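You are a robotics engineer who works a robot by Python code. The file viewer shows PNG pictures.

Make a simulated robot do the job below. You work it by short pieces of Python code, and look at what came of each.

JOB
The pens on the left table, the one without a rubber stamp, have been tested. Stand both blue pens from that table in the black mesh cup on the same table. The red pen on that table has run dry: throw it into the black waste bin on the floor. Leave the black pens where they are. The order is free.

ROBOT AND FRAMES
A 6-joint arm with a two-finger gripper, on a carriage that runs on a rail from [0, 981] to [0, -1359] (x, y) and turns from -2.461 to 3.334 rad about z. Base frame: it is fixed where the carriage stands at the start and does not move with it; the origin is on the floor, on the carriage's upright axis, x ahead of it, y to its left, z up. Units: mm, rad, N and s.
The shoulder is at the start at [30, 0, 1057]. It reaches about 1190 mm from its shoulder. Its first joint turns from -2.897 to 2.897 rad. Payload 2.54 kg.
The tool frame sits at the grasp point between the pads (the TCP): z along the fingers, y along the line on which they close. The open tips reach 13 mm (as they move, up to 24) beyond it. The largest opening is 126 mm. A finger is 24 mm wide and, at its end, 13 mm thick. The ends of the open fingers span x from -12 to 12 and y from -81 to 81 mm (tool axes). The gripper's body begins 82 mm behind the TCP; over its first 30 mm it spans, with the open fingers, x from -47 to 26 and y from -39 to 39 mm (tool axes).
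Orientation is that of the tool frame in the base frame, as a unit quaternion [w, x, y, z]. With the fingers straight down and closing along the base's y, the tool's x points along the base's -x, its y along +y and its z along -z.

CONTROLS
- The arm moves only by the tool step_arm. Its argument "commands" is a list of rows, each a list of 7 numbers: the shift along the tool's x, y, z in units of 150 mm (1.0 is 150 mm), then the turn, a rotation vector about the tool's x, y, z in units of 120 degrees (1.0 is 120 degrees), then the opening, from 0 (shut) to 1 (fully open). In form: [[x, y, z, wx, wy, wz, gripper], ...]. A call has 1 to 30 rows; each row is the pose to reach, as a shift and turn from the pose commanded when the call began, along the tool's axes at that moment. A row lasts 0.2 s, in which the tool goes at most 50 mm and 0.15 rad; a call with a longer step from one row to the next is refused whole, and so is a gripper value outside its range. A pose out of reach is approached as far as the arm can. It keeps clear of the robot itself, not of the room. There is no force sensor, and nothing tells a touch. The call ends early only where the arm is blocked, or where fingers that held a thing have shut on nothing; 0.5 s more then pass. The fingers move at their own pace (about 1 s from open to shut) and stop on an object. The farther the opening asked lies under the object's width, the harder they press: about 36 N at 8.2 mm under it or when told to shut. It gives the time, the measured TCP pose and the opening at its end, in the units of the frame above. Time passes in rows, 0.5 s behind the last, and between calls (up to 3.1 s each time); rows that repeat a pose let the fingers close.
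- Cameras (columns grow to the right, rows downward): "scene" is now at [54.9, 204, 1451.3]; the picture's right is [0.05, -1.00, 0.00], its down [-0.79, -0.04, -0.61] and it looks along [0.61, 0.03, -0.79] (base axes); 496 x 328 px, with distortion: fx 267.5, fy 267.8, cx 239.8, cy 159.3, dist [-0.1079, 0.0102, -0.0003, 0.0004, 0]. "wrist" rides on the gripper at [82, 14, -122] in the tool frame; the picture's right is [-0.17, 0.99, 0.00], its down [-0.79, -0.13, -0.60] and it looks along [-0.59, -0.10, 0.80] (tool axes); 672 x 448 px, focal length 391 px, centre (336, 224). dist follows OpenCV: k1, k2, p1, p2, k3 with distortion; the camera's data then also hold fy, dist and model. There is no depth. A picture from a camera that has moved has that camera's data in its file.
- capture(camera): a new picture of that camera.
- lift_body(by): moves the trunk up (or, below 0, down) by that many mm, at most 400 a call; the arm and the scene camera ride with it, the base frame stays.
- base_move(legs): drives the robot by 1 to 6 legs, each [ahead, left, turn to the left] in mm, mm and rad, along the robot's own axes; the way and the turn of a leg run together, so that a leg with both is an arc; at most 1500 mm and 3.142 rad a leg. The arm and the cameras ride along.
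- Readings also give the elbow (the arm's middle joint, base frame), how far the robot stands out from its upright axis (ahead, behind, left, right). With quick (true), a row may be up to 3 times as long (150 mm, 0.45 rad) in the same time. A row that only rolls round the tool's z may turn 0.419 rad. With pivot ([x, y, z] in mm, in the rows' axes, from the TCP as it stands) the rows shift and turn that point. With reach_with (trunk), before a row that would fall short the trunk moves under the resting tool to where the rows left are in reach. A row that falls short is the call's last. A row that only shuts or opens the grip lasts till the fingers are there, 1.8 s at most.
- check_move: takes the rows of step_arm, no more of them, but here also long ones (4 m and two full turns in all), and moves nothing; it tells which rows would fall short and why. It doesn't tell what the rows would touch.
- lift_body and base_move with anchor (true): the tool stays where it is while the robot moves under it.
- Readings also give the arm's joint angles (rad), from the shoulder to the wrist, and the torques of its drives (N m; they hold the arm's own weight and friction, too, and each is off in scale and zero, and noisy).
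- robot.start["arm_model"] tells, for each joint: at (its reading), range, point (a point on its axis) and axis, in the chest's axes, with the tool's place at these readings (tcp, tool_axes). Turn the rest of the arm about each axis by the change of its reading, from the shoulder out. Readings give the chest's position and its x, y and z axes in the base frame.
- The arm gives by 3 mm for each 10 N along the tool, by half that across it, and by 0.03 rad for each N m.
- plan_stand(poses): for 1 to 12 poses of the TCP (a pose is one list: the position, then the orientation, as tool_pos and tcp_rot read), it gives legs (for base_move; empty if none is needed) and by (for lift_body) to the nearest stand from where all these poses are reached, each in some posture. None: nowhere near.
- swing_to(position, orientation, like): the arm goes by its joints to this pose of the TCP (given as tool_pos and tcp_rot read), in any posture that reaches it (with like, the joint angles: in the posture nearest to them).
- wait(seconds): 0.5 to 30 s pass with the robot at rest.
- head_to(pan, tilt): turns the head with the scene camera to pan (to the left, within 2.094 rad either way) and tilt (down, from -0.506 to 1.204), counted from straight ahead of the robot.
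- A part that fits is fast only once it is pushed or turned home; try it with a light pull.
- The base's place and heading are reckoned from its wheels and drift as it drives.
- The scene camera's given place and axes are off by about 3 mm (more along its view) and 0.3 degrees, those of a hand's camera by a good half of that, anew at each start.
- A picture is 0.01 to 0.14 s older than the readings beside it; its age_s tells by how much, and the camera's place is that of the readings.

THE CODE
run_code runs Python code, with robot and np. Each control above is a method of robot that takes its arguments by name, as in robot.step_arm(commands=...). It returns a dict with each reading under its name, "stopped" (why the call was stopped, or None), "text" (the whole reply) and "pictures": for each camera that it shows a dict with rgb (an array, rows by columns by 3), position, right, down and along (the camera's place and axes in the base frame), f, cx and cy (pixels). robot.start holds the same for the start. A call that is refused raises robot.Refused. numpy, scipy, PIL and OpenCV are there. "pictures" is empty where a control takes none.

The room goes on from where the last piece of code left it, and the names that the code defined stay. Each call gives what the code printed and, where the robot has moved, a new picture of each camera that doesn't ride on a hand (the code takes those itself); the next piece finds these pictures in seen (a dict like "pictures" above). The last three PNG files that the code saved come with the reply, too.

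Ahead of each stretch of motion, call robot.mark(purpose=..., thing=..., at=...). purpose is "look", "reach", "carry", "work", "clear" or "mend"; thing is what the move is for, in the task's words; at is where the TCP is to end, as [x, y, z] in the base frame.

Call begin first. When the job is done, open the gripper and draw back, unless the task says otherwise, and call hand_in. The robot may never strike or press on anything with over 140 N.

Request:
begin()

```text
The code runs in /workdir/runs/start0.
clock: 0.0
tool_pos: [475.0, 223.1, 1160.2]
tcp_rot: [0.0, 0.0, 1.0, 0.0]
grip_width: 124.5
joint angles: [-0.463, -0.003, 0.0, 1.836, 0.0, 1.571, 0.463]
joint torques: [1.16, -14.83, 0.4, -15.6, 0.09, 0.18, 0.09]
elbow: [29.1, -2.2, 1502.7]
trunk travel left (down, up): [-277.0, 213.0]
robot x, y, heading: [4.6, 0.7, 0.005]
stands out: [526.0, 238.0, 1211.0, 1589.0]
chest position: [-0.1, 0.3, 1056.0]
chest axes: [[1.0, 0.0, 0.0], [0.0, 1.0, 0.0], [0.0, 0.0, 1.0]]
head pan, tilt: [0.052, 0.911]
at 0 s; pictures: scene
```

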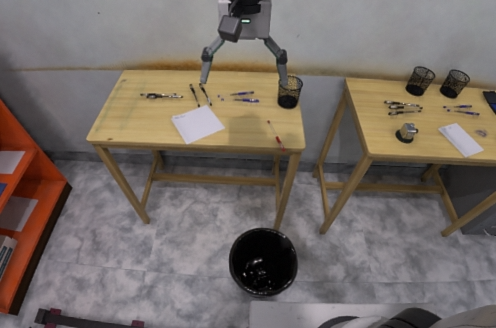

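```python
from PIL import Image
import json
s=robot.start
for k,v in s.items():
    if k not in('pictures',): print(k, v)
for k,v in s['pictures'].items():
    print(k,{a:b for a,b in v.items() if a!='rgb'})
def save(p,name,box=None,sc=3):
    im=Image.fromarray(p['rgb'] if isinstance(p,dict) else p)
    if box: im=im.crop(box)
    im=im.resize((int(im.width*sc),int(im.height*sc)),Image.BICUBIC); im.save(name)
p=robot.capture(camera='scene')['pictures']['scene']
w=robot.capture(camera='wrist')['pictures']['wrist']
print({a:b for a,b in w.items() if a!='rgb'})
save(p,'a.png')
save(p,'b.png',(120,60,320,170),7)
save(w,'c.png',None,2)
```

```text
stopped None
text clock: 0.0
tool_pos: [475.0, 223.1, 1160.2]
tcp_rot: [0.0, 0.0, 1.0, 0.0]
grip_width: 124.5
joint angles: [-0.463, -0.003, 0.0, 1.836, 0.0, 1.571, 0.463]
joint torques: [1.16, -14.83, 0.4, -15.6, 0.09, 0.18, 0.09]
elbow: [29.1, -2.2, 1502.7]
trunk travel left (down, up): [-277.0, 213.0]
robot x, y, heading: [4.6, 0.7, 0.005]
stands out: [526.0, 238.0, 1211.0, 1589.0]
chest position: [-0.1, 0.3, 1056.0]
chest axes: [[1.0, 0.0, 0.0], [0.0, 1.0, 0.0], [0.0, 0.0, 1.0]]
head pan, tilt: [0.052, 0.911]
clock 0.0
tool_pos [475.0, 223.1, 1160.2]
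tcp_rot [0.0, 0.0, 1.0, 0.0]
grip_width 124.5
joint angles [-0.463, -0.003, 0.0, 1.836, 0.0, 1.571, 0.463]
joint torques [1.16, -14.83, 0.4, -15.6, 0.09, 0.18, 0.09]
elbow [29.1, -2.2, 1502.7]
trunk travel left (down, up) [-277.0, 213.0]
robot x, y, heading [4.6, 0.7, 0.005]
stands out [526.0, 238.0, 1211.0, 1589.0]
chest position [-0.1, 0.3, 1056.0]
chest axes [[1.0, 0.0, 0.0], [0.0, 1.0, 0.0], [0.0, 0.0, 1.0]]
head pan, tilt [0.052, 0.911]
arm_model {'at': [-0.46269, -0.00279, 0.0, 1.83574, 0.0, 1.5708, 0.46269], 'range': [[-2.86234, 2.86234], [-0.90757, 1.46608], [0.0, 0.0], [0.48869, 2.9147], [-2.86234, 2.86234], [-2.00713, 2.00713], [-3.00197, 3.00197]], 'point': [[30.0, 0.0, -178.0], [30.0, 0.0, 0.0], [29.7, -0.2, 134.2], [28.9, -0.5, 447.2], [385.4, 177.3, 339.1], [474.9, 221.9, 339.1], [474.9, 221.9, 274.1]], 'axis': [[0.0, 0.0, -1.0], [0.0, 0.0, 0.0], [0.0, 0.0, 0.0], [0.0, 0.0, 0.0], [0.8948, 0.4464, 0.0], [-0.4464, 0.8948, 0.0], [0.0001, 0.0, -1.0]], 'slides': [False, False, False, False, False, False, False], 'tcp': [474.9, 221.9, 103.4], 'tool_axes': [[-1.0, -0.0001, -0.0001], [0.0, 1.0, 0.0], [0.0001, 0.0, -1.0]]}
scene {'position': array([  54.9,  204. , 1451.3]), 'right': array([ 0.0525, -0.9986,  0.    ]), 'down': array([-0.7887, -0.0414, -0.6134]), 'along': array([ 0.6126,  0.0322, -0.7897]), 'f': 267.5, 'cx': 239.8, 'cy': 159.3, 'fy': 267.8, 'dist': array([-0.1079,  0.0102, -0.0003,  0.0004,  0.    ]), 'model': 'radial', 'age_s': 0.05}
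wrist {'position': array([ 392.6,  236.1, 1281.8]), 'right': array([0.1668, 0.986 , 0.0018]), 'down': array([ 0.7904, -0.1348,  0.5976]), 'along': array([ 0.5895, -0.0983, -0.8017]), 'f': 391.2, 'cx': 336.0, 'cy': 224.0, 'age_s': 0.027}
{'position': array([ 392.6,  236.1, 1281.8]), 'right': array([0.1668, 0.986 , 0.0018]), 'down': array([ 0.7904, -0.1348,  0.5976]), 'along': array([ 0.5895, -0.0983, -0.8017]), 'f': 391.2, 'cx': 336.0, 'cy': 224.0, 'age_s': 0.027}
at 0 s; pictures: a.png, b.png, c.png
```

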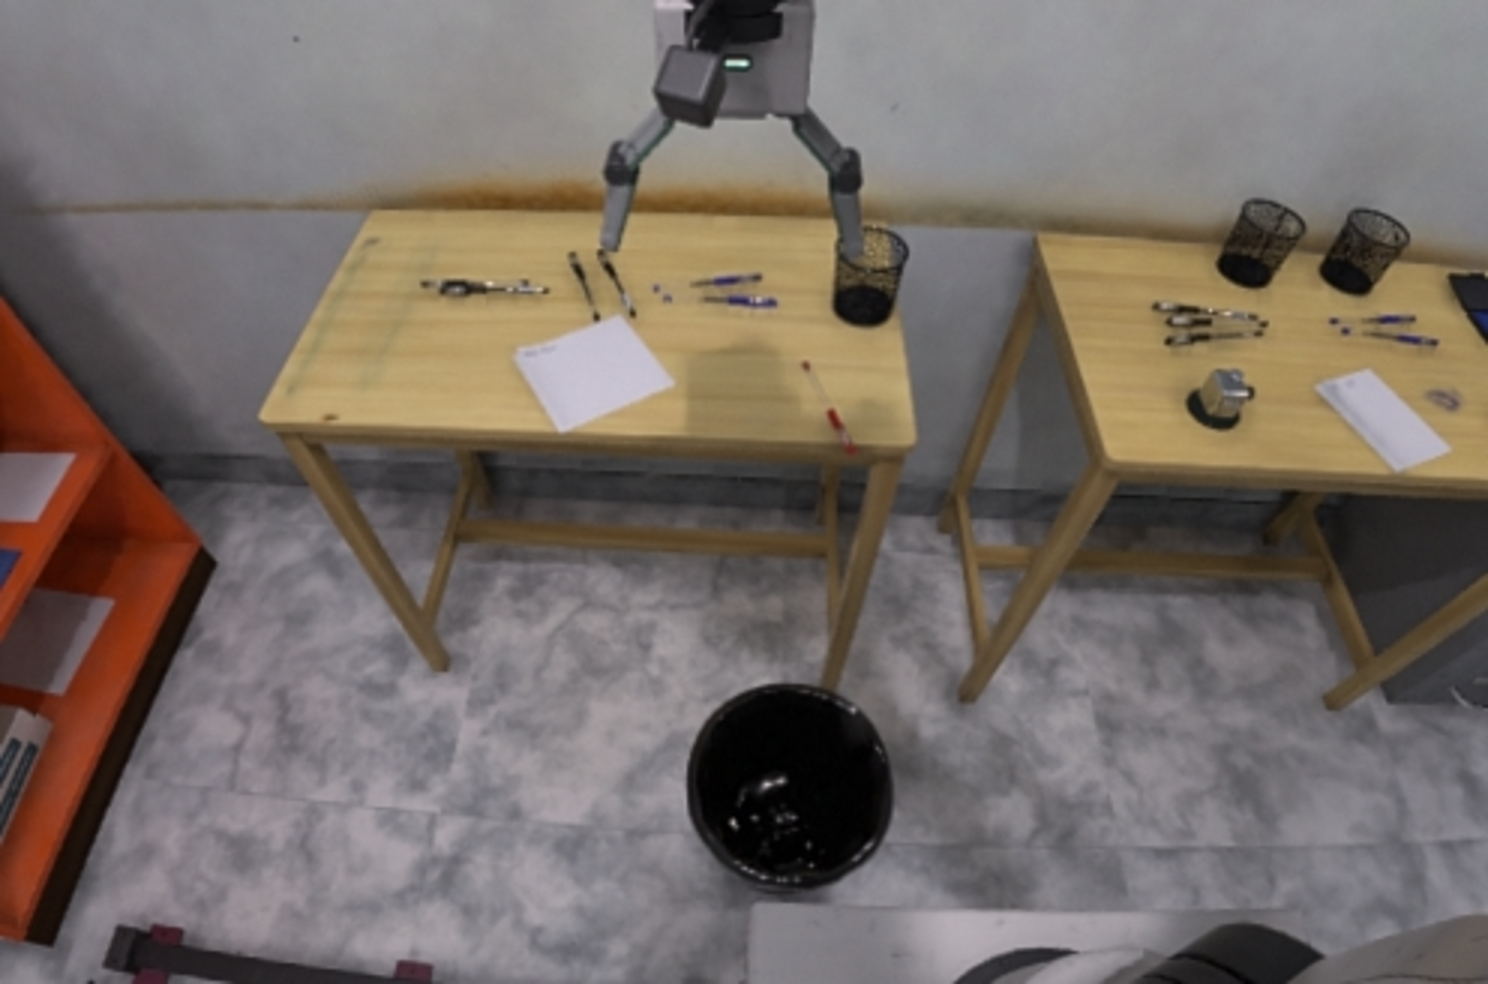

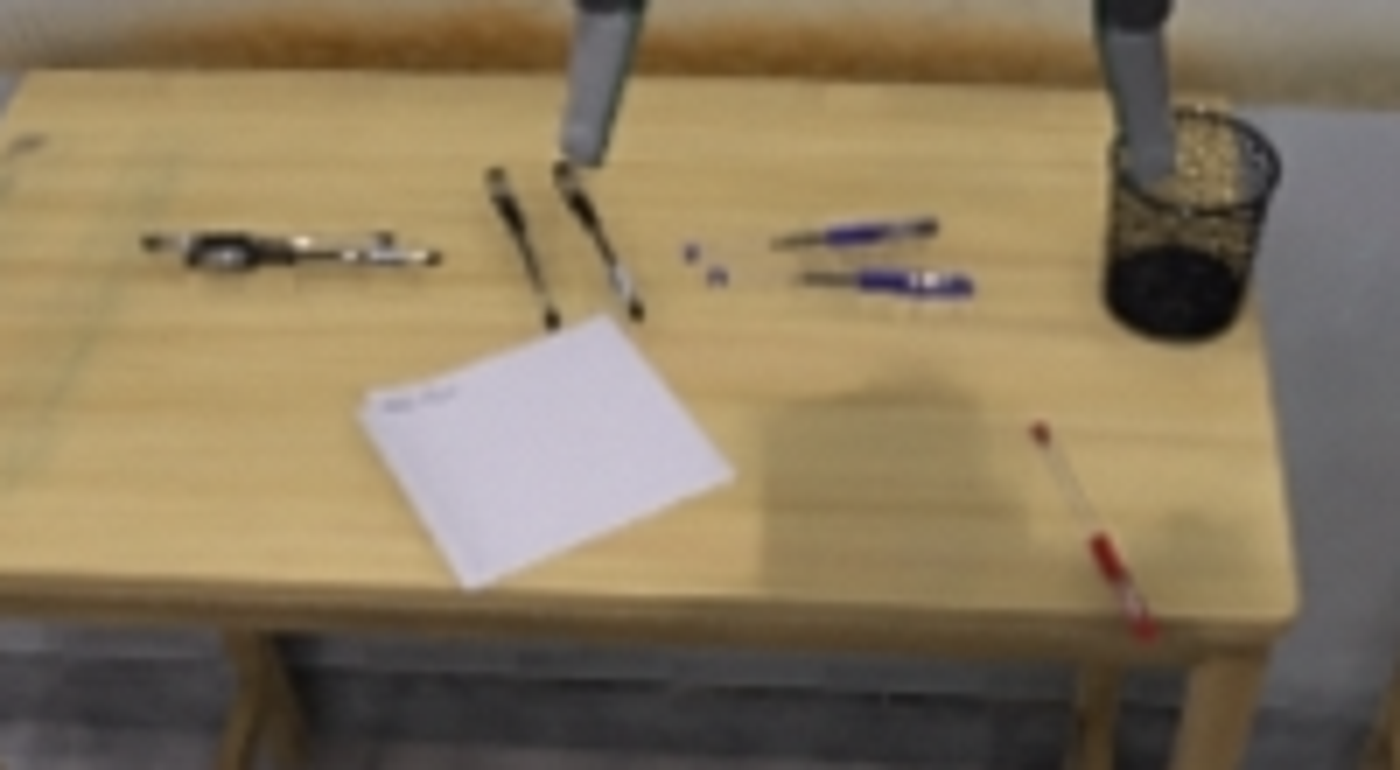

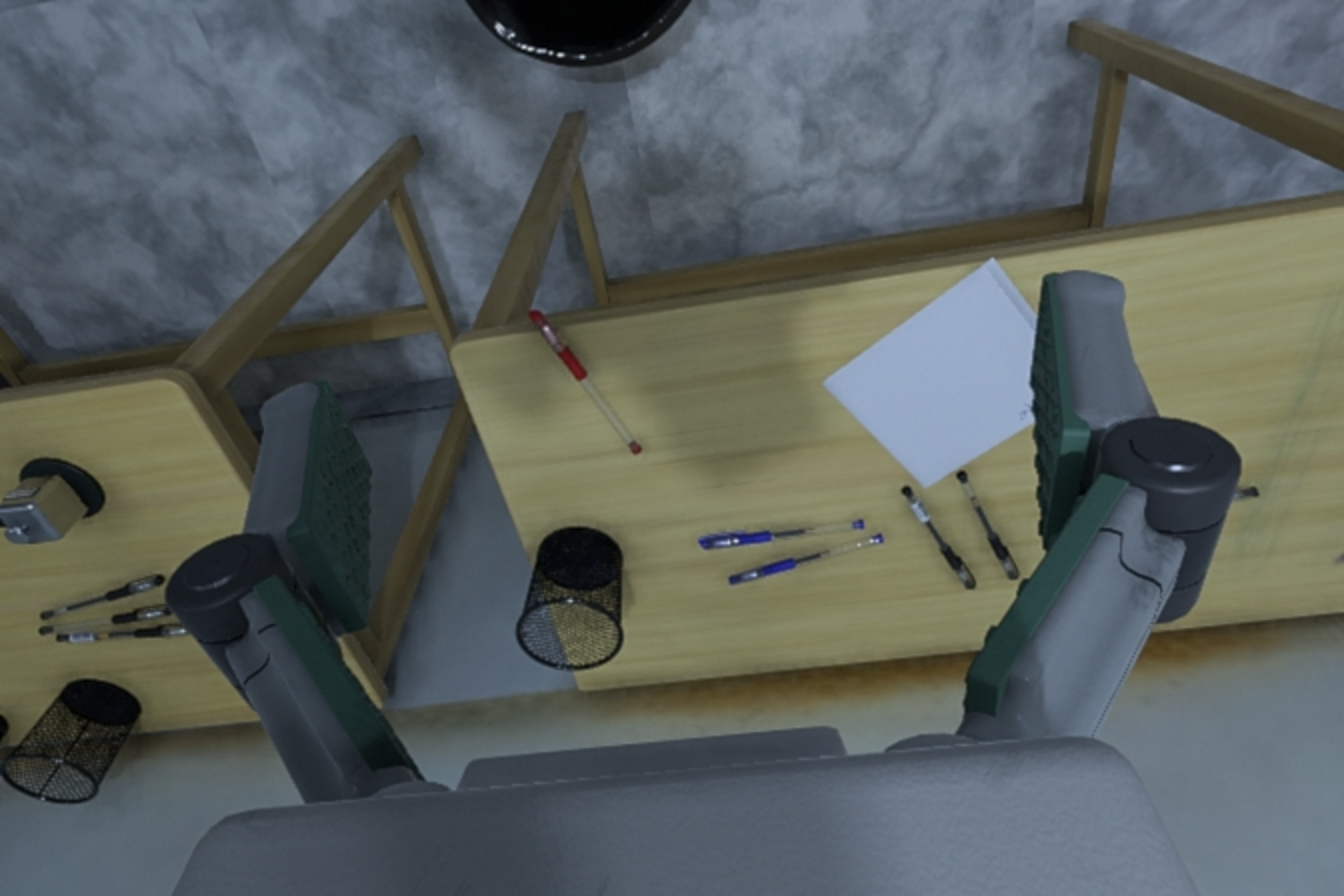

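```python
import cv2
def avg(cam,n=6):
    ps=[robot.capture(camera=cam)['pictures'][cam] for i in range(n)]
    q=dict(ps[0]); q['rgb']=np.mean([x['rgb'].astype(float) for x in ps],0).round().astype(np.uint8); return q
P0=avg('scene'); W0=avg('wrist')
print(np.abs(P0['rgb'].astype(int)-p['rgb']).mean())
def grid(p,name,box,sc,step=10):
    from PIL import ImageDraw
    im=Image.fromarray(p['rgb']).crop(box); im=im.resize((int(im.width*sc),int(im.height*sc)),Image.BICUBIC)
    d=ImageDraw.Draw(im)
    for u in range((box[0]//step+1)*step,box[2],step):
        x=(u-box[0]+.5)*sc; d.line([(x,0),(x,8)],fill=(255,0,0)); d.text((x+2,8),str(u),fill=(255,0,0))
    for v in range((box[1]//step+1)*step,box[3],step):
        y=(v-box[1]+.5)*sc; d.line([(0,y),(8,y)],fill=(255,0,0)); d.text((10,y-4),str(v),fill=(255,0,0))
    im.save(name)
grid(P0,'a.png',(205,65,315,160),12)
grid(W0,'b.png',(215,145,465,355),6)
```

```text
0.6742291994492525
at 0 s; pictures: a.png, b.png
```

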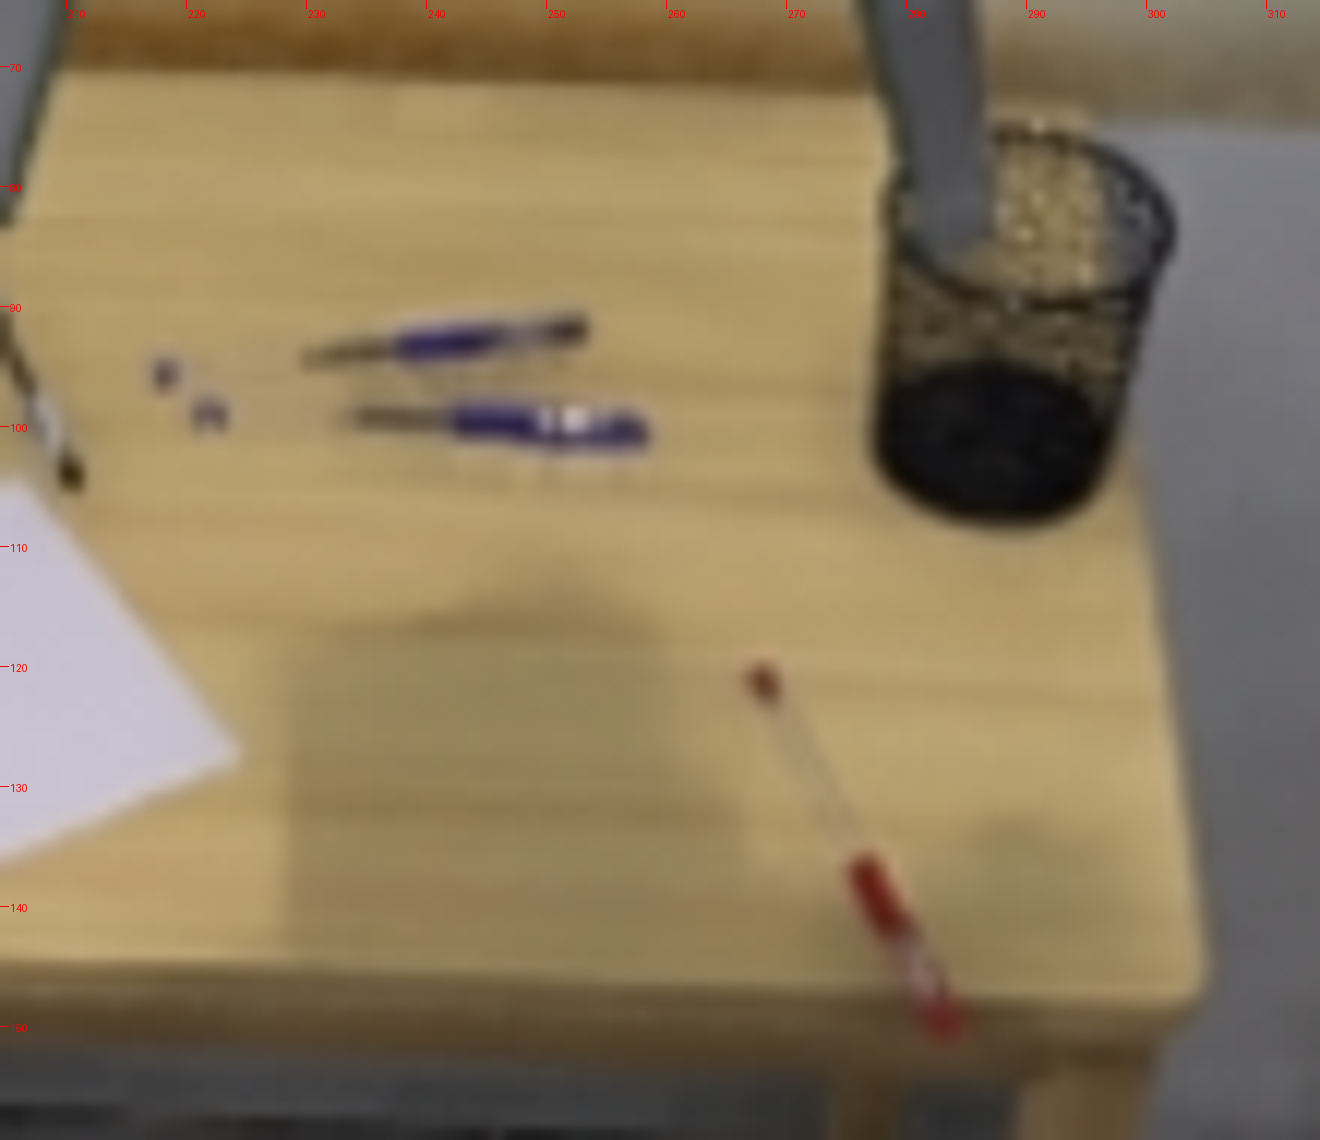

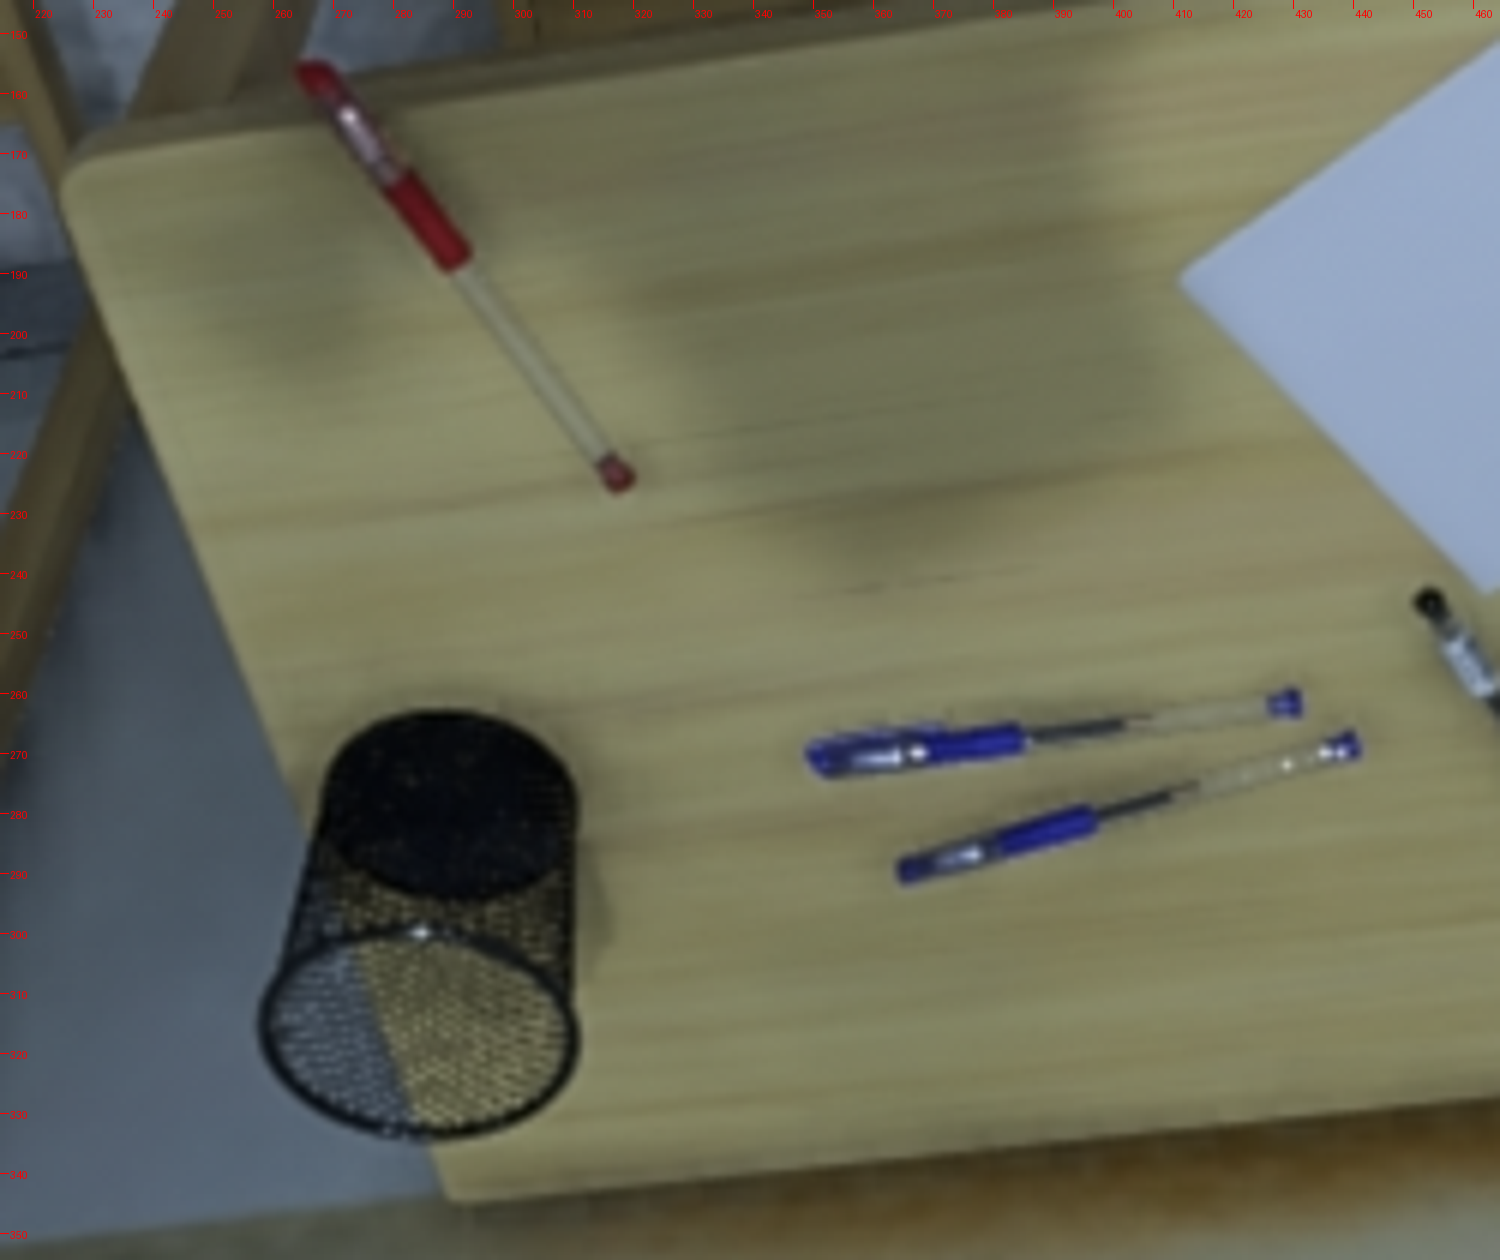

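```python
def ray(p,u,v):
    K=np.array([[p['f'],0,p['cx']],[0,p.get('fy',p['f']),p['cy']],[0,0,1.]])
    d=np.array(p.get('dist',np.zeros(5)),float)
    x,y=cv2.undistortPoints(np.array([[[u,v]]],float),K,d)[0,0]
    r=x*np.array(p['right'])+y*np.array(p['down'])+np.array(p['along'])
    return np.array(p['position'],float),r/np.linalg.norm(r)
def proj(p,X):
    X=np.atleast_2d(X)-p['position']
    c=np.stack([X@p['right'],X@p['down'],X@p['along']],1)
    K=np.array([[p['f'],0,p['cx']],[0,p.get('fy',p['f']),p['cy']],[0,0,1.]])
    return cv2.projectPoints(c,np.zeros(3),np.zeros(3),K,np.array(p.get('dist',np.zeros(5)),float))[0][:,0]
def tri(*obs):
    A=np.zeros((3,3));b=np.zeros(3);rs=[ray(*o) for o in obs]
    for o,r in rs:
        M=np.eye(3)-np.outer(r,r);A+=M;b+=M@o
    X=np.linalg.solve(A,b)
    return X.round(1),[round(float(np.linalg.norm(np.cross(X-o,r))),1) for o,r in rs]
def onz(p,u,v,z):
    o,r=ray(p,u,v); return (o+r*(z-o[2])/r[2]).round(1)
a=lambda x,y:(P0,205+x/12-.5,65+y/12-.5)
b=lambda x,y:(W0,215+x/6-.5,145+y/6-.5)
pts={'red_end':((763,683),(616,473)),'red_cap':((943,1020),(314,77)),'red_grip':((862,860),(458,262)),
'b1_end':((210,415),(1285,704)),'b1_cap':((648,434),(808,760)),'b1_grip':((447,420),(1025,738)),
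'b2_end':((165,375),(1346,746)),'b2_cap':((588,328),(897,873)),'b2_grip':((395,350),(1096,816)),
'paper':((243,752),(1177,281)),'cupbot':((992,445),(450,805)),'cuprim':((1030,218),(419,1032)),'tabcorner':((1090,112),(452,1203))}
for k,(x,y) in pts.items(): print(k,tri(a(*x),b(*y)))
print(tri((P0,562/3,431/3),(W0,993/2,258/2)),tri((P0,620/3,316/3),(W0,924/2,487/2)))
print('foot',tri((P0,830/3,688/3),(W0,575/2,113/2)),tri((P0,968/3,700/3),(W0,412/2,138/2)),tri((P0,440/3,670/3),(W0,1075/2,22/2)))
```

```text
red_end (array([768.6, 139.8, 763.1]), [2.4, 2.4])
red_cap (array([638.2,  90.5, 761.6]), [1.9, 1.9])
red_grip (array([694.1, 112.8, 765.3]), [2.9, 2.9])
b1_end (array([873.4, 318.1, 774.9]), [1.4, 1.4])
b1_cap (array([887.9, 175.7, 759.7]), [2.3, 2.3])
b1_grip (array([878.1, 241.7, 771.4]), [2.1, 2.1])
b2_end (array([891.8, 334.9, 776.1]), [1.6, 1.6])
b2_cap (array([935. , 196.7, 765.7]), [2.4, 2.4])
b2_grip (array([914.4, 260.4, 770.8]), [1.7, 1.7])
paper (array([728.5, 295.3, 766.8]), [2.0, 2.0])
cupbot (array([895.9,  60.8, 752.9]), [3.0, 3.0])
cuprim (array([897.7,  60.3, 842.5]), [3.0, 3.0])
tabcorner (array([1125.7,    4.3,  729.1]), [2.6, 2.6])
(array([645.3, 417.4, 766.8]), [3.1, 3.1]) (array([859.1, 379.3, 753.7]), [2.2, 2.2])
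foot (array([665.2,  36.7,  36.5]), [7.7, 7.7]) (array([ 669.7, -235.4,  -10.4]), [8.0, 8.0]) (array([668.2, 779.6,  15.8]), [0.5, 0.5])
at 0 s; pictures: none, as the robot has not moved
```

```python
def bright(p,g=0.6):
    q=dict(p); q['rgb']=(255*(p['rgb']/255.)**g).astype(np.uint8); return q
grid(bright(P0),'a.png',(215,215,315,315),10)
grid(bright(W0),'b.png',(220,0,360,60),10)
grid(bright(W0),'c.png',(480,110,640,320),6)
```

```text
at 0 s; pictures: a.png, b.png, c.png
```

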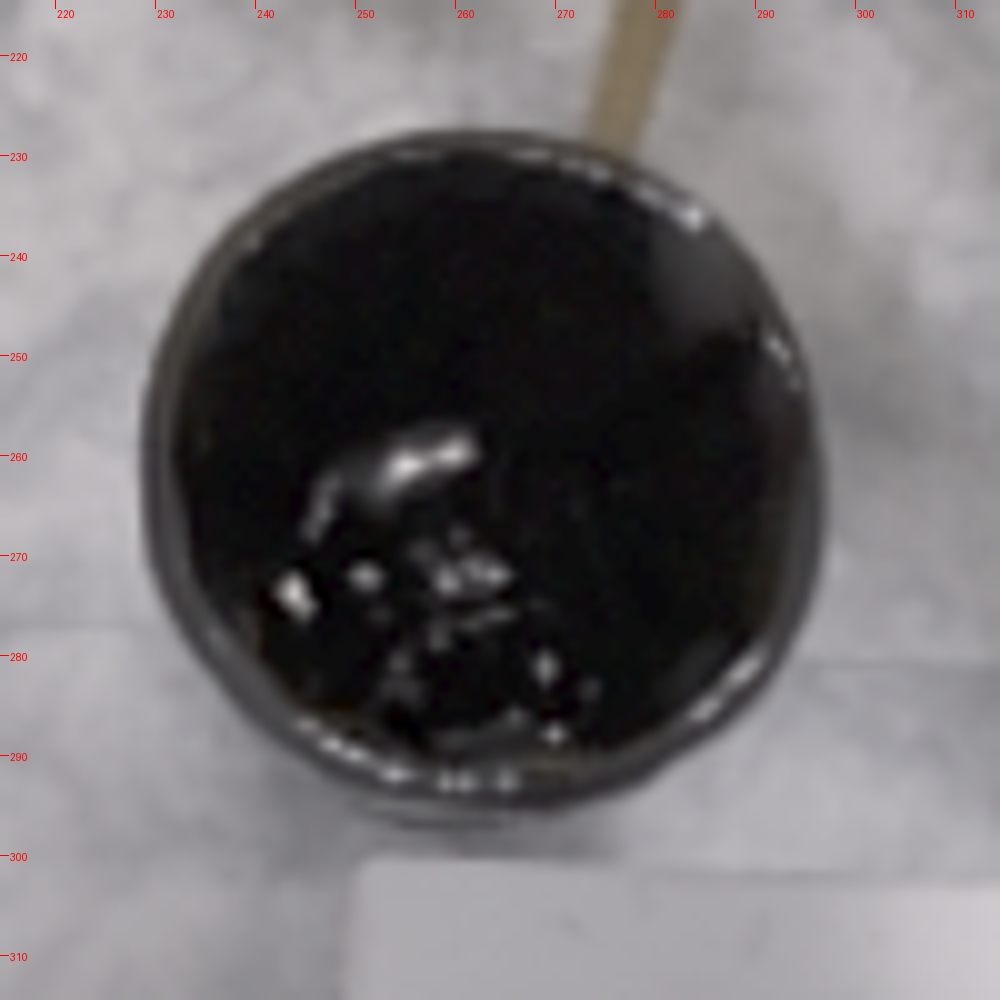

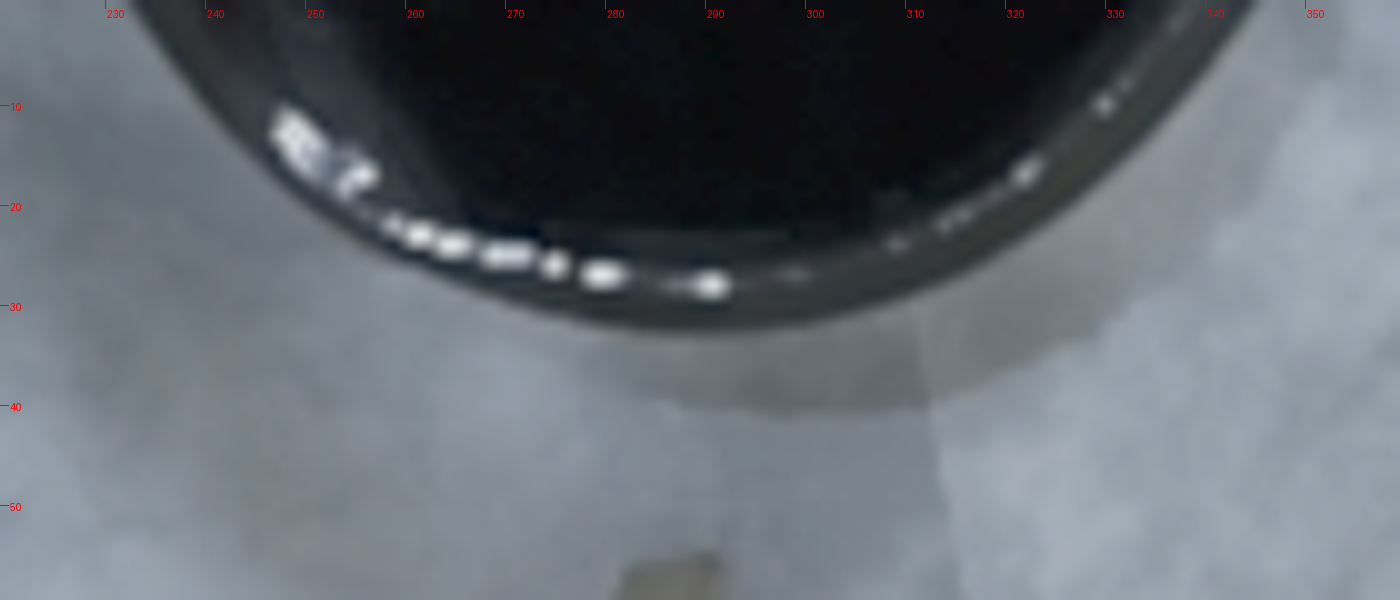

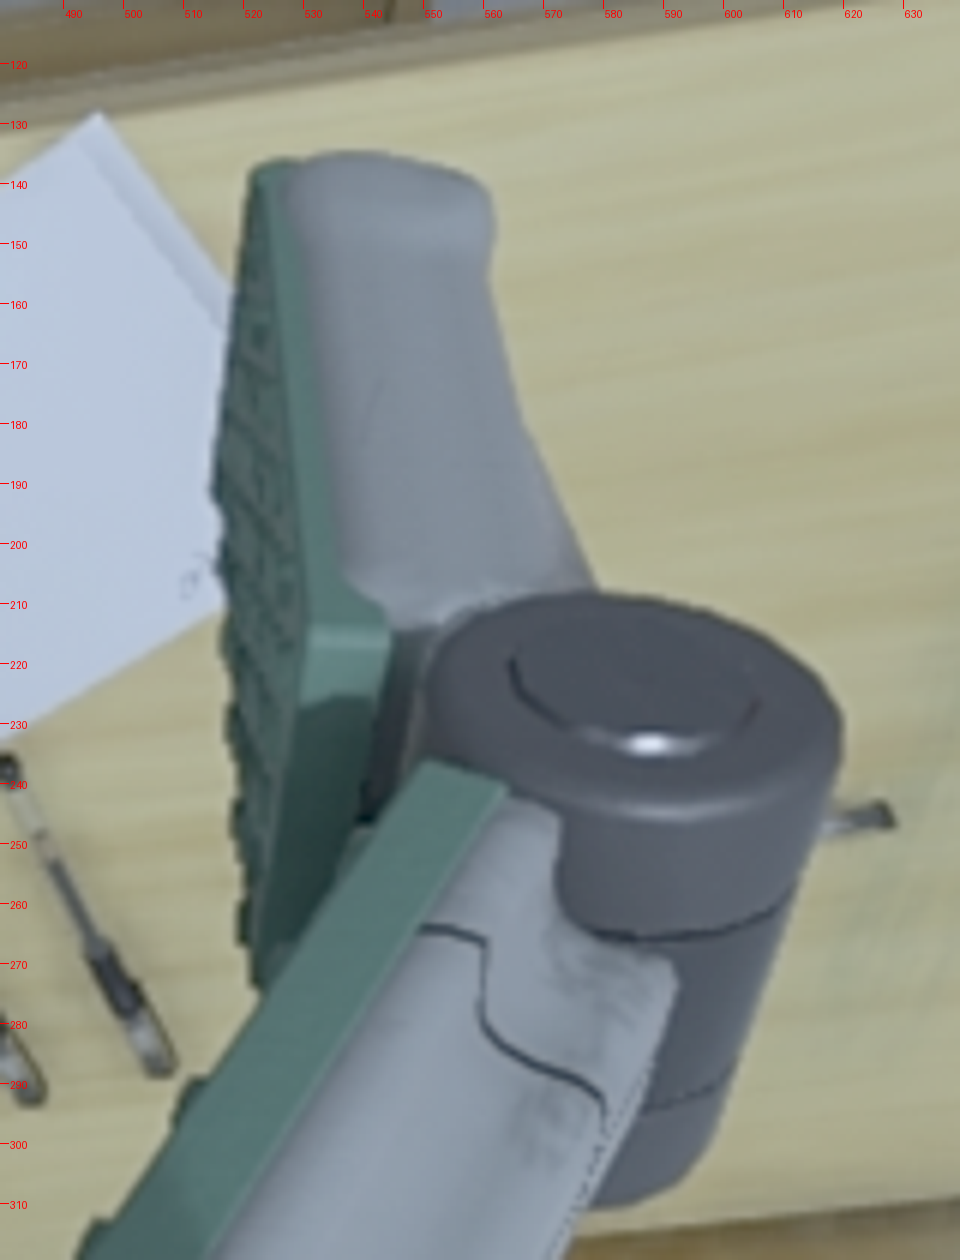

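```python
from scipy.optimize import least_squares
from scipy.spatial.transform import Rotation as R, Slerp
def onzf(p,u,v,z):
    o,r=ray(p,u,v); return (o+r*(z-o[2])/r[2])
def fitcircle(obs,x0):
    f=lambda x:[np.linalg.norm(onzf(*o,x[2])[:2]-x[:2])-x[3] for o in obs]
    r=least_squares(f,x0); return r.x.round(1),r.fun.round(1)
obs=[(P0,215+x/10-.5,215+y/10-.5) for x,y in [(470,127),(140,450),(828,500),(500,812),(700,200),(240,215),(230,700),(740,712)]]+[(W0,220+x/10-.5,y/10-.5) for x,y in [(132,2),(300,200),(700,335),(1000,255),(1255,2)]]
print('bin',fitcircle(obs,[400,150,300,140]))
def q2R(q): return R.from_quat([q[1],q[2],q[3],q[0]])
def R2q(r): x,y,z,w=r.as_quat(); return [w,x,y,z]
DOWN=q2R([0,0,1,0])
Rz=lambda d:R.from_euler('z',d,degrees=True)
Rx=lambda d:R.from_euler('x',d,degrees=True)
Ry=lambda d:R.from_euler('y',d,degrees=True)
cur={'p':np.array(s['tool_pos'],float),'R':DOWN,'g':1.0}
def path(wps,v=40,w=0.12,blend=0.5):
    # wps: (pos,R,g); smooth path through corners, eased at both ends
    from scipy.ndimage import uniform_filter1d
    P=[cur['p']]+[np.array(x[0],float) for x in wps]; Q=[cur['R']]+[x[1] for x in wps]; G=[cur['g']]+[x[2] for x in wps]
    V=[x[3] if len(x)>3 else v for x in wps]
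    T=np.r_[0,np.cumsum([max(np.linalg.norm(P[i+1]-P[i])/V[i],(Q[i].inv()*Q[i+1]).magnitude()/w,0.3) for i in range(len(wps))])]
    sl=Slerp(T,R.concatenate(Q)); P=np.array(P)
    h=blend*2; n=int(np.ceil(T[-1]+2*h)); out=[]
    for t in np.linspace(-h,T[-1]+h,n+1)[1:]:
        tt=np.clip(t+np.linspace(-h,h,21),0,T[-1])
        out.append((np.array([np.interp(tt,T,P[:,k]).mean() for k in range(3)]),sl(tt).mean(),float(np.interp(tt,T,G).mean())))
    return out
def rows(ps):
    Ri=cur['R'].inv()
    return [[*map(float,Ri.apply(p-cur['p'])/150),*map(float,(Ri*r).as_rotvec()/np.radians(120)),float(np.clip(g,0,1))] for p,r,g in ps]
def show(r):
    print({k:r.get(k) for k in['stopped','clock','tool_pos','tcp_rot','grip_width','joint angles','joint torques','chest position']})
def run(ps):
    global last
    for i in range(0,len(ps),30):
        c=ps[i:i+30]; last=r=robot.step_arm(commands=rows(c)); show(r)
        e=np.linalg.norm(np.array(r['tool_pos'])-c[-1][0])
        if r['stopped'] or e>6:
            print('SHORT',e,r['text']); cur.update(p=np.array(r['tool_pos']),R=q2R(r['tcp_rot']),g=c[-1][2]); raise RuntimeError('short')
        cur.update(p=c[-1][0],R=c[-1][1],g=c[-1][2])
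    return r
def go(wps,**k): return run(path(wps,**k))
def chk(wps): print(robot.check_move(commands=rows([(np.array(x[0],float),x[1],x[2]) for x in wps]))['text'])
Rred=Rz(21)*DOWN
chk([((660,120,960),Rred,.3),((700,114,782),Rred,.3),((690,114,860),Rred,0),((420,130,860),Rred,0),((380,130,420),Rred,0)])
for tilt in (0,15):
  Rb=Rz(-90+17)*DOWN*Ry(-tilt); print(Rb.as_matrix().round(2))
  Rr=Rz(-20)*Rx(90)*Rz(-90)*DOWN*Ry(-tilt)
  chk([((880,260,900),Rb,.3),((905,290,780),Rb,.3),((905,290,900),Rb,0),((897,60,1000),Rr,0),((897,60,875),Rr,0)])
  print(robot.plan_stand(poses=[[905,290,780]+R2q(Rb),[897,60,875]+R2q(Rr)])['text'])
```

```text
bin (array([412.1, 125.5, 302.5, 147.8]), array([-0.8, -2.4,  0.7, -0.4,  4.5, -0.7,  0.9,  1.4, -4.8, -0.4, -0.9,
        0.3,  2.7]))
would fall short: row 5 (row 5: joint 3 at its end (1 is at the shoulder); short by 396.0 mm and 0.0 rad; no clear posture reaches the last pose from here; with reach_with the robot looks for a place from which the rows are in reach)
[[-0.29  0.96  0.  ]
 [ 0.96  0.29  0.  ]
 [ 0.    0.   -1.  ]]
every row is in reach
legs: [[0.0, 74.7, 0.0]]
by: -100.0
[[-0.28  0.96  0.08]
 [ 0.92  0.29 -0.25]
 [-0.26  0.   -0.97]]
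every row is in reach
legs: [[0.0, 74.7, 0.0]]
by: 0.0
at 0 s; pictures: scene
```

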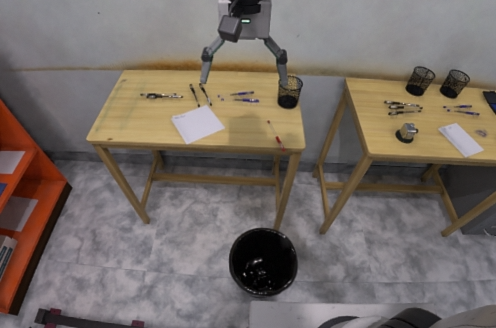

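```python
for x in (412,440):
  for z in (800,700,600,500,420):
    print(x,z,end=' '); chk([((690,114,860),Rred,0),((x+30,126,860),Rred,0),((x,126,z),Rred,0)])
for z in (700,600,500,420):
    print(z,robot.plan_stand(poses=[[412,126,z]+R2q(Rred)])['text'])
for t in (15,30,45):
  for z in (700,600,500,420):
    Rt=Rz(21)*Ry(t)*DOWN
    print(t,z,Rt.apply([0,0,1]).round(2),end=' '); chk([((690,114,860),Rred,0),((480,126,860),Rred,0),((412,126,z),Rt,0)])
```

```text
412 800 would fall short: row 3 (row 3: joint 3 at its end (1 is at the shoulder); short by 12.0 mm and 0.0 rad; the last pose is in reach with the trunk moved by -50.0 mm; with reach_with the robot looks for a place from which the rows are in reach)
412 700 would fall short: row 3 (row 3: joint 3 at its end (1 is at the shoulder); short by 105.0 mm and 0.0 rad; the last pose is in reach with the trunk moved by -150.0 mm; with reach_with the robot looks for a place from which the rows are in reach)
412 600 would fall short: row 3 (row 3: joint 3 at its end (1 is at the shoulder); short by 203.0 mm and 0.0 rad; the last pose is in reach with the trunk moved by -250.0 mm; with reach_with the robot looks for a place from which the rows are in reach)
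412 500 would fall short: row 3 (row 3: joint 3 at its end (1 is at the shoulder); short by 302.0 mm and 0.0 rad; no clear posture reaches the last pose from here; with reach_with the robot looks for a place from which the rows are in reach)
412 420 would fall short: row 3 (row 3: joint 3 at its end (1 is at the shoulder); short by 381.0 mm and 0.0 rad; no clear posture reaches the last pose from here; with reach_with the robot looks for a place from which the rows are in reach)
440 800 every row is in reach
440 700 would fall short: row 3 (row 3: joint 3 at its end (1 is at the shoulder); short by 90.0 mm and 0.0 rad; the last pose is in reach with the trunk moved by -100.0 mm; with reach_with the robot looks for a place from which the rows are in reach)
440 600 would fall short: row 3 (row 3: joint 3 at its end (1 is at the shoulder); short by 186.0 mm and 0.0 rad; the last pose is in reach with the trunk moved by -200.0 mm; with reach_with the robot looks for a place from which the rows are in reach)
440 500 would fall short: row 3 (row 3: joint 3 at its end (1 is at the shoulder); short by 284.0 mm and 0.0 rad; no clear posture reaches the last pose from here; with reach_with the robot looks for a place from which the rows are in reach)
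440 420 would fall short: row 3 (row 3: joint 3 at its end (1 is at the shoulder); short by 364.0 mm and 0.0 rad; no clear posture reaches the last pose from here; with reach_with the robot looks for a place from which the rows are in reach)
700 legs: []
by: -200.0
600 legs: [[0.0, -75.3, 0.0]]
by: -200.0
500 legs: [[-0.1, -300.3, 0.0]]
by: -200.0
420 legs: [[-0.1, -375.3, 0.0]]
by: -100.0
15 700 [-0.24 -0.09 -0.97] would fall short: row 3 (row 3: joint 3 at its end (1 is at the shoulder); short by 80.0 mm and 0.122 rad; the last pose is in reach with the trunk moved by -100.0 mm; with reach_with the robot looks for a place from which the rows are in reach)
15 600 [-0.24 -0.09 -0.97] would fall short: row 3 (row 3: joint 3 at its end (1 is at the shoulder); short by 178.0 mm and 0.175 rad; the last pose is in reach with the trunk moved by -200.0 mm; with reach_with the robot looks for a place from which the rows are in reach)
15 500 [-0.24 -0.09 -0.97] would fall short: row 3 (row 3: joint 3 at its end (1 is at the shoulder); short by 278.0 mm and 0.192 rad; no clear posture reaches the last pose from here; with reach_with the robot looks for a place from which the rows are in reach)
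15 420 [-0.24 -0.09 -0.97] would fall short: row 3 (row 3: joint 3 at its end (1 is at the shoulder); short by 358.0 mm and 0.209 rad; no clear posture reaches the last pose from here; with reach_with the robot looks for a place from which the rows are in reach)
30 700 [-0.47 -0.18 -0.87] would fall short: row 3 (row 3: joint 3 at its end (1 is at the shoulder); short by 55.0 mm and 0.175 rad; no clear posture reaches the last pose from here; with reach_with the robot looks for a place from which the rows are in reach)
30 600 [-0.47 -0.18 -0.87] would fall short: row 3 (row 3: joint 3 at its end (1 is at the shoulder); short by 161.0 mm and 0.314 rad; no clear posture reaches the last pose from here; with reach_with the robot looks for a place from which the rows are in reach)
30 500 [-0.47 -0.18 -0.87] would fall short: row 3 (row 3: joint 3 at its end (1 is at the shoulder); short by 263.0 mm and 0.384 rad; no clear posture reaches the last pose from here; with reach_with the robot looks for a place from which the rows are in reach)
30 420 [-0.47 -0.18 -0.87] would fall short: row 3 (row 3: joint 3 at its end (1 is at the shoulder); short by 345.0 mm and 0.401 rad; no clear posture reaches the last pose from here; with reach_with the robot looks for a place from which the rows are in reach)
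45 700 [-0.66 -0.25 -0.71] would fall short: row 3 (row 3: joint 5 at its end (1 is at the shoulder); short by 68.0 mm and 0.349 rad; no clear posture reaches the last pose from here; with reach_with the robot looks for a place from which the rows are in reach)
45 600 [-0.66 -0.25 -0.71] would fall short: row 3 (row 3: joint 3 at its end (1 is at the shoulder); short by 138.0 mm and 0.401 rad; no clear posture reaches the last pose from here; with reach_with the robot looks for a place from which the rows are in reach)
45 500 [-0.66 -0.25 -0.71] would fall short: row 3 (row 3: joint 3 at its end (1 is at the shoulder); short by 248.0 mm and 0.524 rad; no clear posture reaches the last pose from here; with reach_with the robot looks for a place from which the rows are in reach)
45 420 [-0.66 -0.25 -0.71] would fall short: row 3 (row 3: joint 3 at its end (1 is at the shoulder); short by 333.0 mm and 0.593 rad; no clear posture reaches the last pose from here; with reach_with the robot looks for a place from which the rows are in reach)
at 0 s; pictures: scene
```

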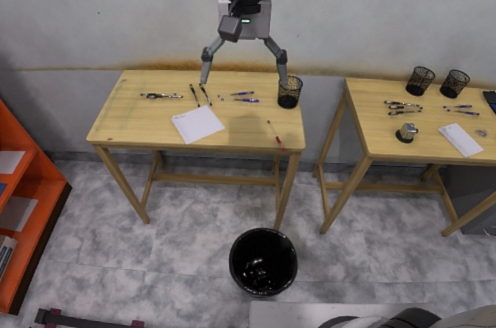

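```python
for k,(x,y) in pts.items(): print(k,onz(*b(*y),762))
e=onz(*b(*pts['b1_end'][1]),762); c=onz(*b(*pts['b1_cap'][1]),762)
d=(e-c)/np.linalg.norm(e-c)
yaw=np.degrees(np.arctan2(d[1],d[0]))-180; print(yaw)
g1=e-d*48
Rb1=Rz(yaw)*DOWN
robot.mark(purpose='reach',thing='nearer blue pen',at=[float(g1[0]),float(g1[1]),783.])
go([((g1[0]-60,g1[1],960),Rb1,0.3),((g1[0],g1[1],865),Rb1,26/126,30)])
W1=avg('wrist',4); save(W1,'a.png',None,2)
```

```text
red_end [768.2 141.9 762. ]
red_cap [637.2  92.5 762. ]
red_grip [694.7 114.9 762. ]
b1_end [885.8 321.6 762. ]
b1_cap [884.5 178.1 762. ]
b1_grip [886.5 243.9 762. ]
b2_end [906.2 339.3 762. ]
b2_cap [937.6 198.7 762. ]
b2_grip [923.  262.6 762. ]
paper [731.7 297.9 762. ]
cupbot [884.7  66.5 762. ]
cuprim [986.1  31.2 762. ]
tabcorner [1078.5   20.2  762. ]
-90.51904164339034
{'stopped': None, 'clock': 4.2, 'tool_pos': [884.0, 273.3, 865.4], 'tcp_rot': [0.002, 0.712, 0.702, 0.0], 'grip_width': 25.2, 'joint angles': [-0.311, 1.148, 0.0, 1.916, -0.003, 1.569, 1.895], 'joint torques': [1.42, -43.55, 0.91, -15.61, 0.0, 0.12, 0.05], 'chest position': [-0.0, 0.3, 1056.0]}
at 4 s; pictures: scene, a.png
```

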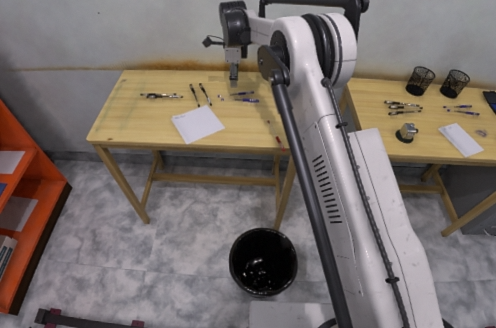

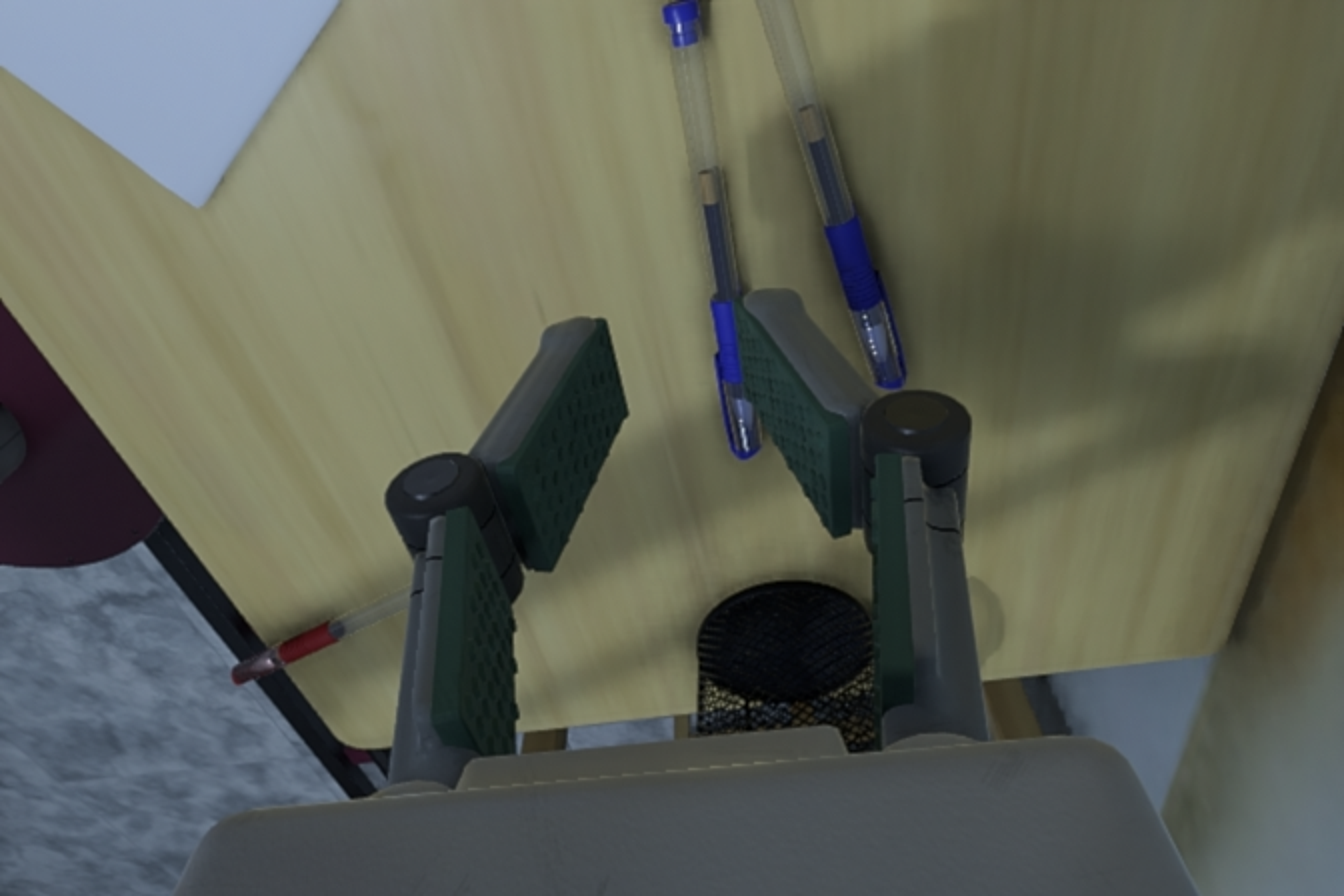

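```python
c1=lambda x,y:(W1,x/2-.5,y/2-.5)
m={'b1_end':(682,22),'b1_cap':(746,458),'b1_grip':(724,301),'b2_grip':(842,224),'b2_cap':(892,388),'paper':(201,208),'red_grip':(332,632),'red_cap':(240,674),'cupbot':(786,641)}
for k,v in m.items(): print(k,tri(b(*pts[k][1]),c1(*v)),tri(a(*pts[k][0]),c1(*v)))
print({k:v for k,v in W1.items() if k!='rgb'})
grid(W1,'a.png',(290,0,470,240),5)
grid(bright(W1),'b.png',(330,270,470,390),8)
Rm=q2R(last['tcp_rot']);pm=np.array(last['tool_pos'])
for (x,y),ys in [((606,319),-12.6),((629,413),-12.6),((737,300),12.6)]:
    o,r=ray(*c1(x,y)); o=Rm.inv().apply(o-pm); r=Rm.inv().apply(r)
    print((o+r*(ys-o[1])/r[1]).round(1),(o+r*(24-o[2])/r[2]).round(1))
```

```text
b1_end (array([894.3, 322.7, 753.2]), [0.3, 0.3]) (array([894.8, 321.2, 756.4]), [1.6, 1.6])
b1_cap (array([892.8, 176.5, 754.3]), [1.0, 1.0]) (array([893.8, 174.3, 754.8]), [1.3, 1.3])
b1_grip (array([893.5, 242.9, 755.8]), [1.4, 1.4]) (array([894.6, 241.2, 757.6]), [1.1, 1.1])
b2_grip (array([932.3, 261.6, 754.4]), [1.8, 1.8]) (array([933.1, 260.2, 756.1]), [0.3, 0.3])
b2_cap (array([947.1, 197.5, 753.8]), [0.8, 0.8]) (array([948.3, 195.6, 755. ]), [1.7, 1.7])
paper (array([740.1, 298.8, 749.5]), [0.6, 0.6]) (array([742.3, 297. , 752.1]), [1.8, 1.8])
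red_grip (array([698.9, 112.8, 755.5]), [0.6, 0.6]) (array([700.8, 111.1, 757.7]), [2.5, 2.5])
red_cap (array([641.4,  89.9, 753.6]), [0.3, 0.3]) (array([643.1,  89.2, 755.4]), [1.8, 1.8])
cupbot (array([897.9,  61.7, 748.9]), [0.7, 0.7]) (array([899.4,  59.2, 750.2]), [2.2, 2.2])
{'position': array([897.4, 356.4, 986.7]), 'right': array([ 0.9841, -0.1777,  0.0033]), 'down': array([-0.144 , -0.7865,  0.6007]), 'along': array([-0.1043, -0.5916, -0.7995]), 'f': 391.2, 'cx': 336.0, 'cy': 224.0, 'age_s': 0.025}
[ 13.3 -12.6  19.4] [ 11.  -13.4  24. ]
[-10.  -12.6  19.7] [-12.8 -13.4  24. ]
[  81.1   12.6 -117.7] [10.8 13.8 24. ]
at 4 s; pictures: a.png, b.png
```

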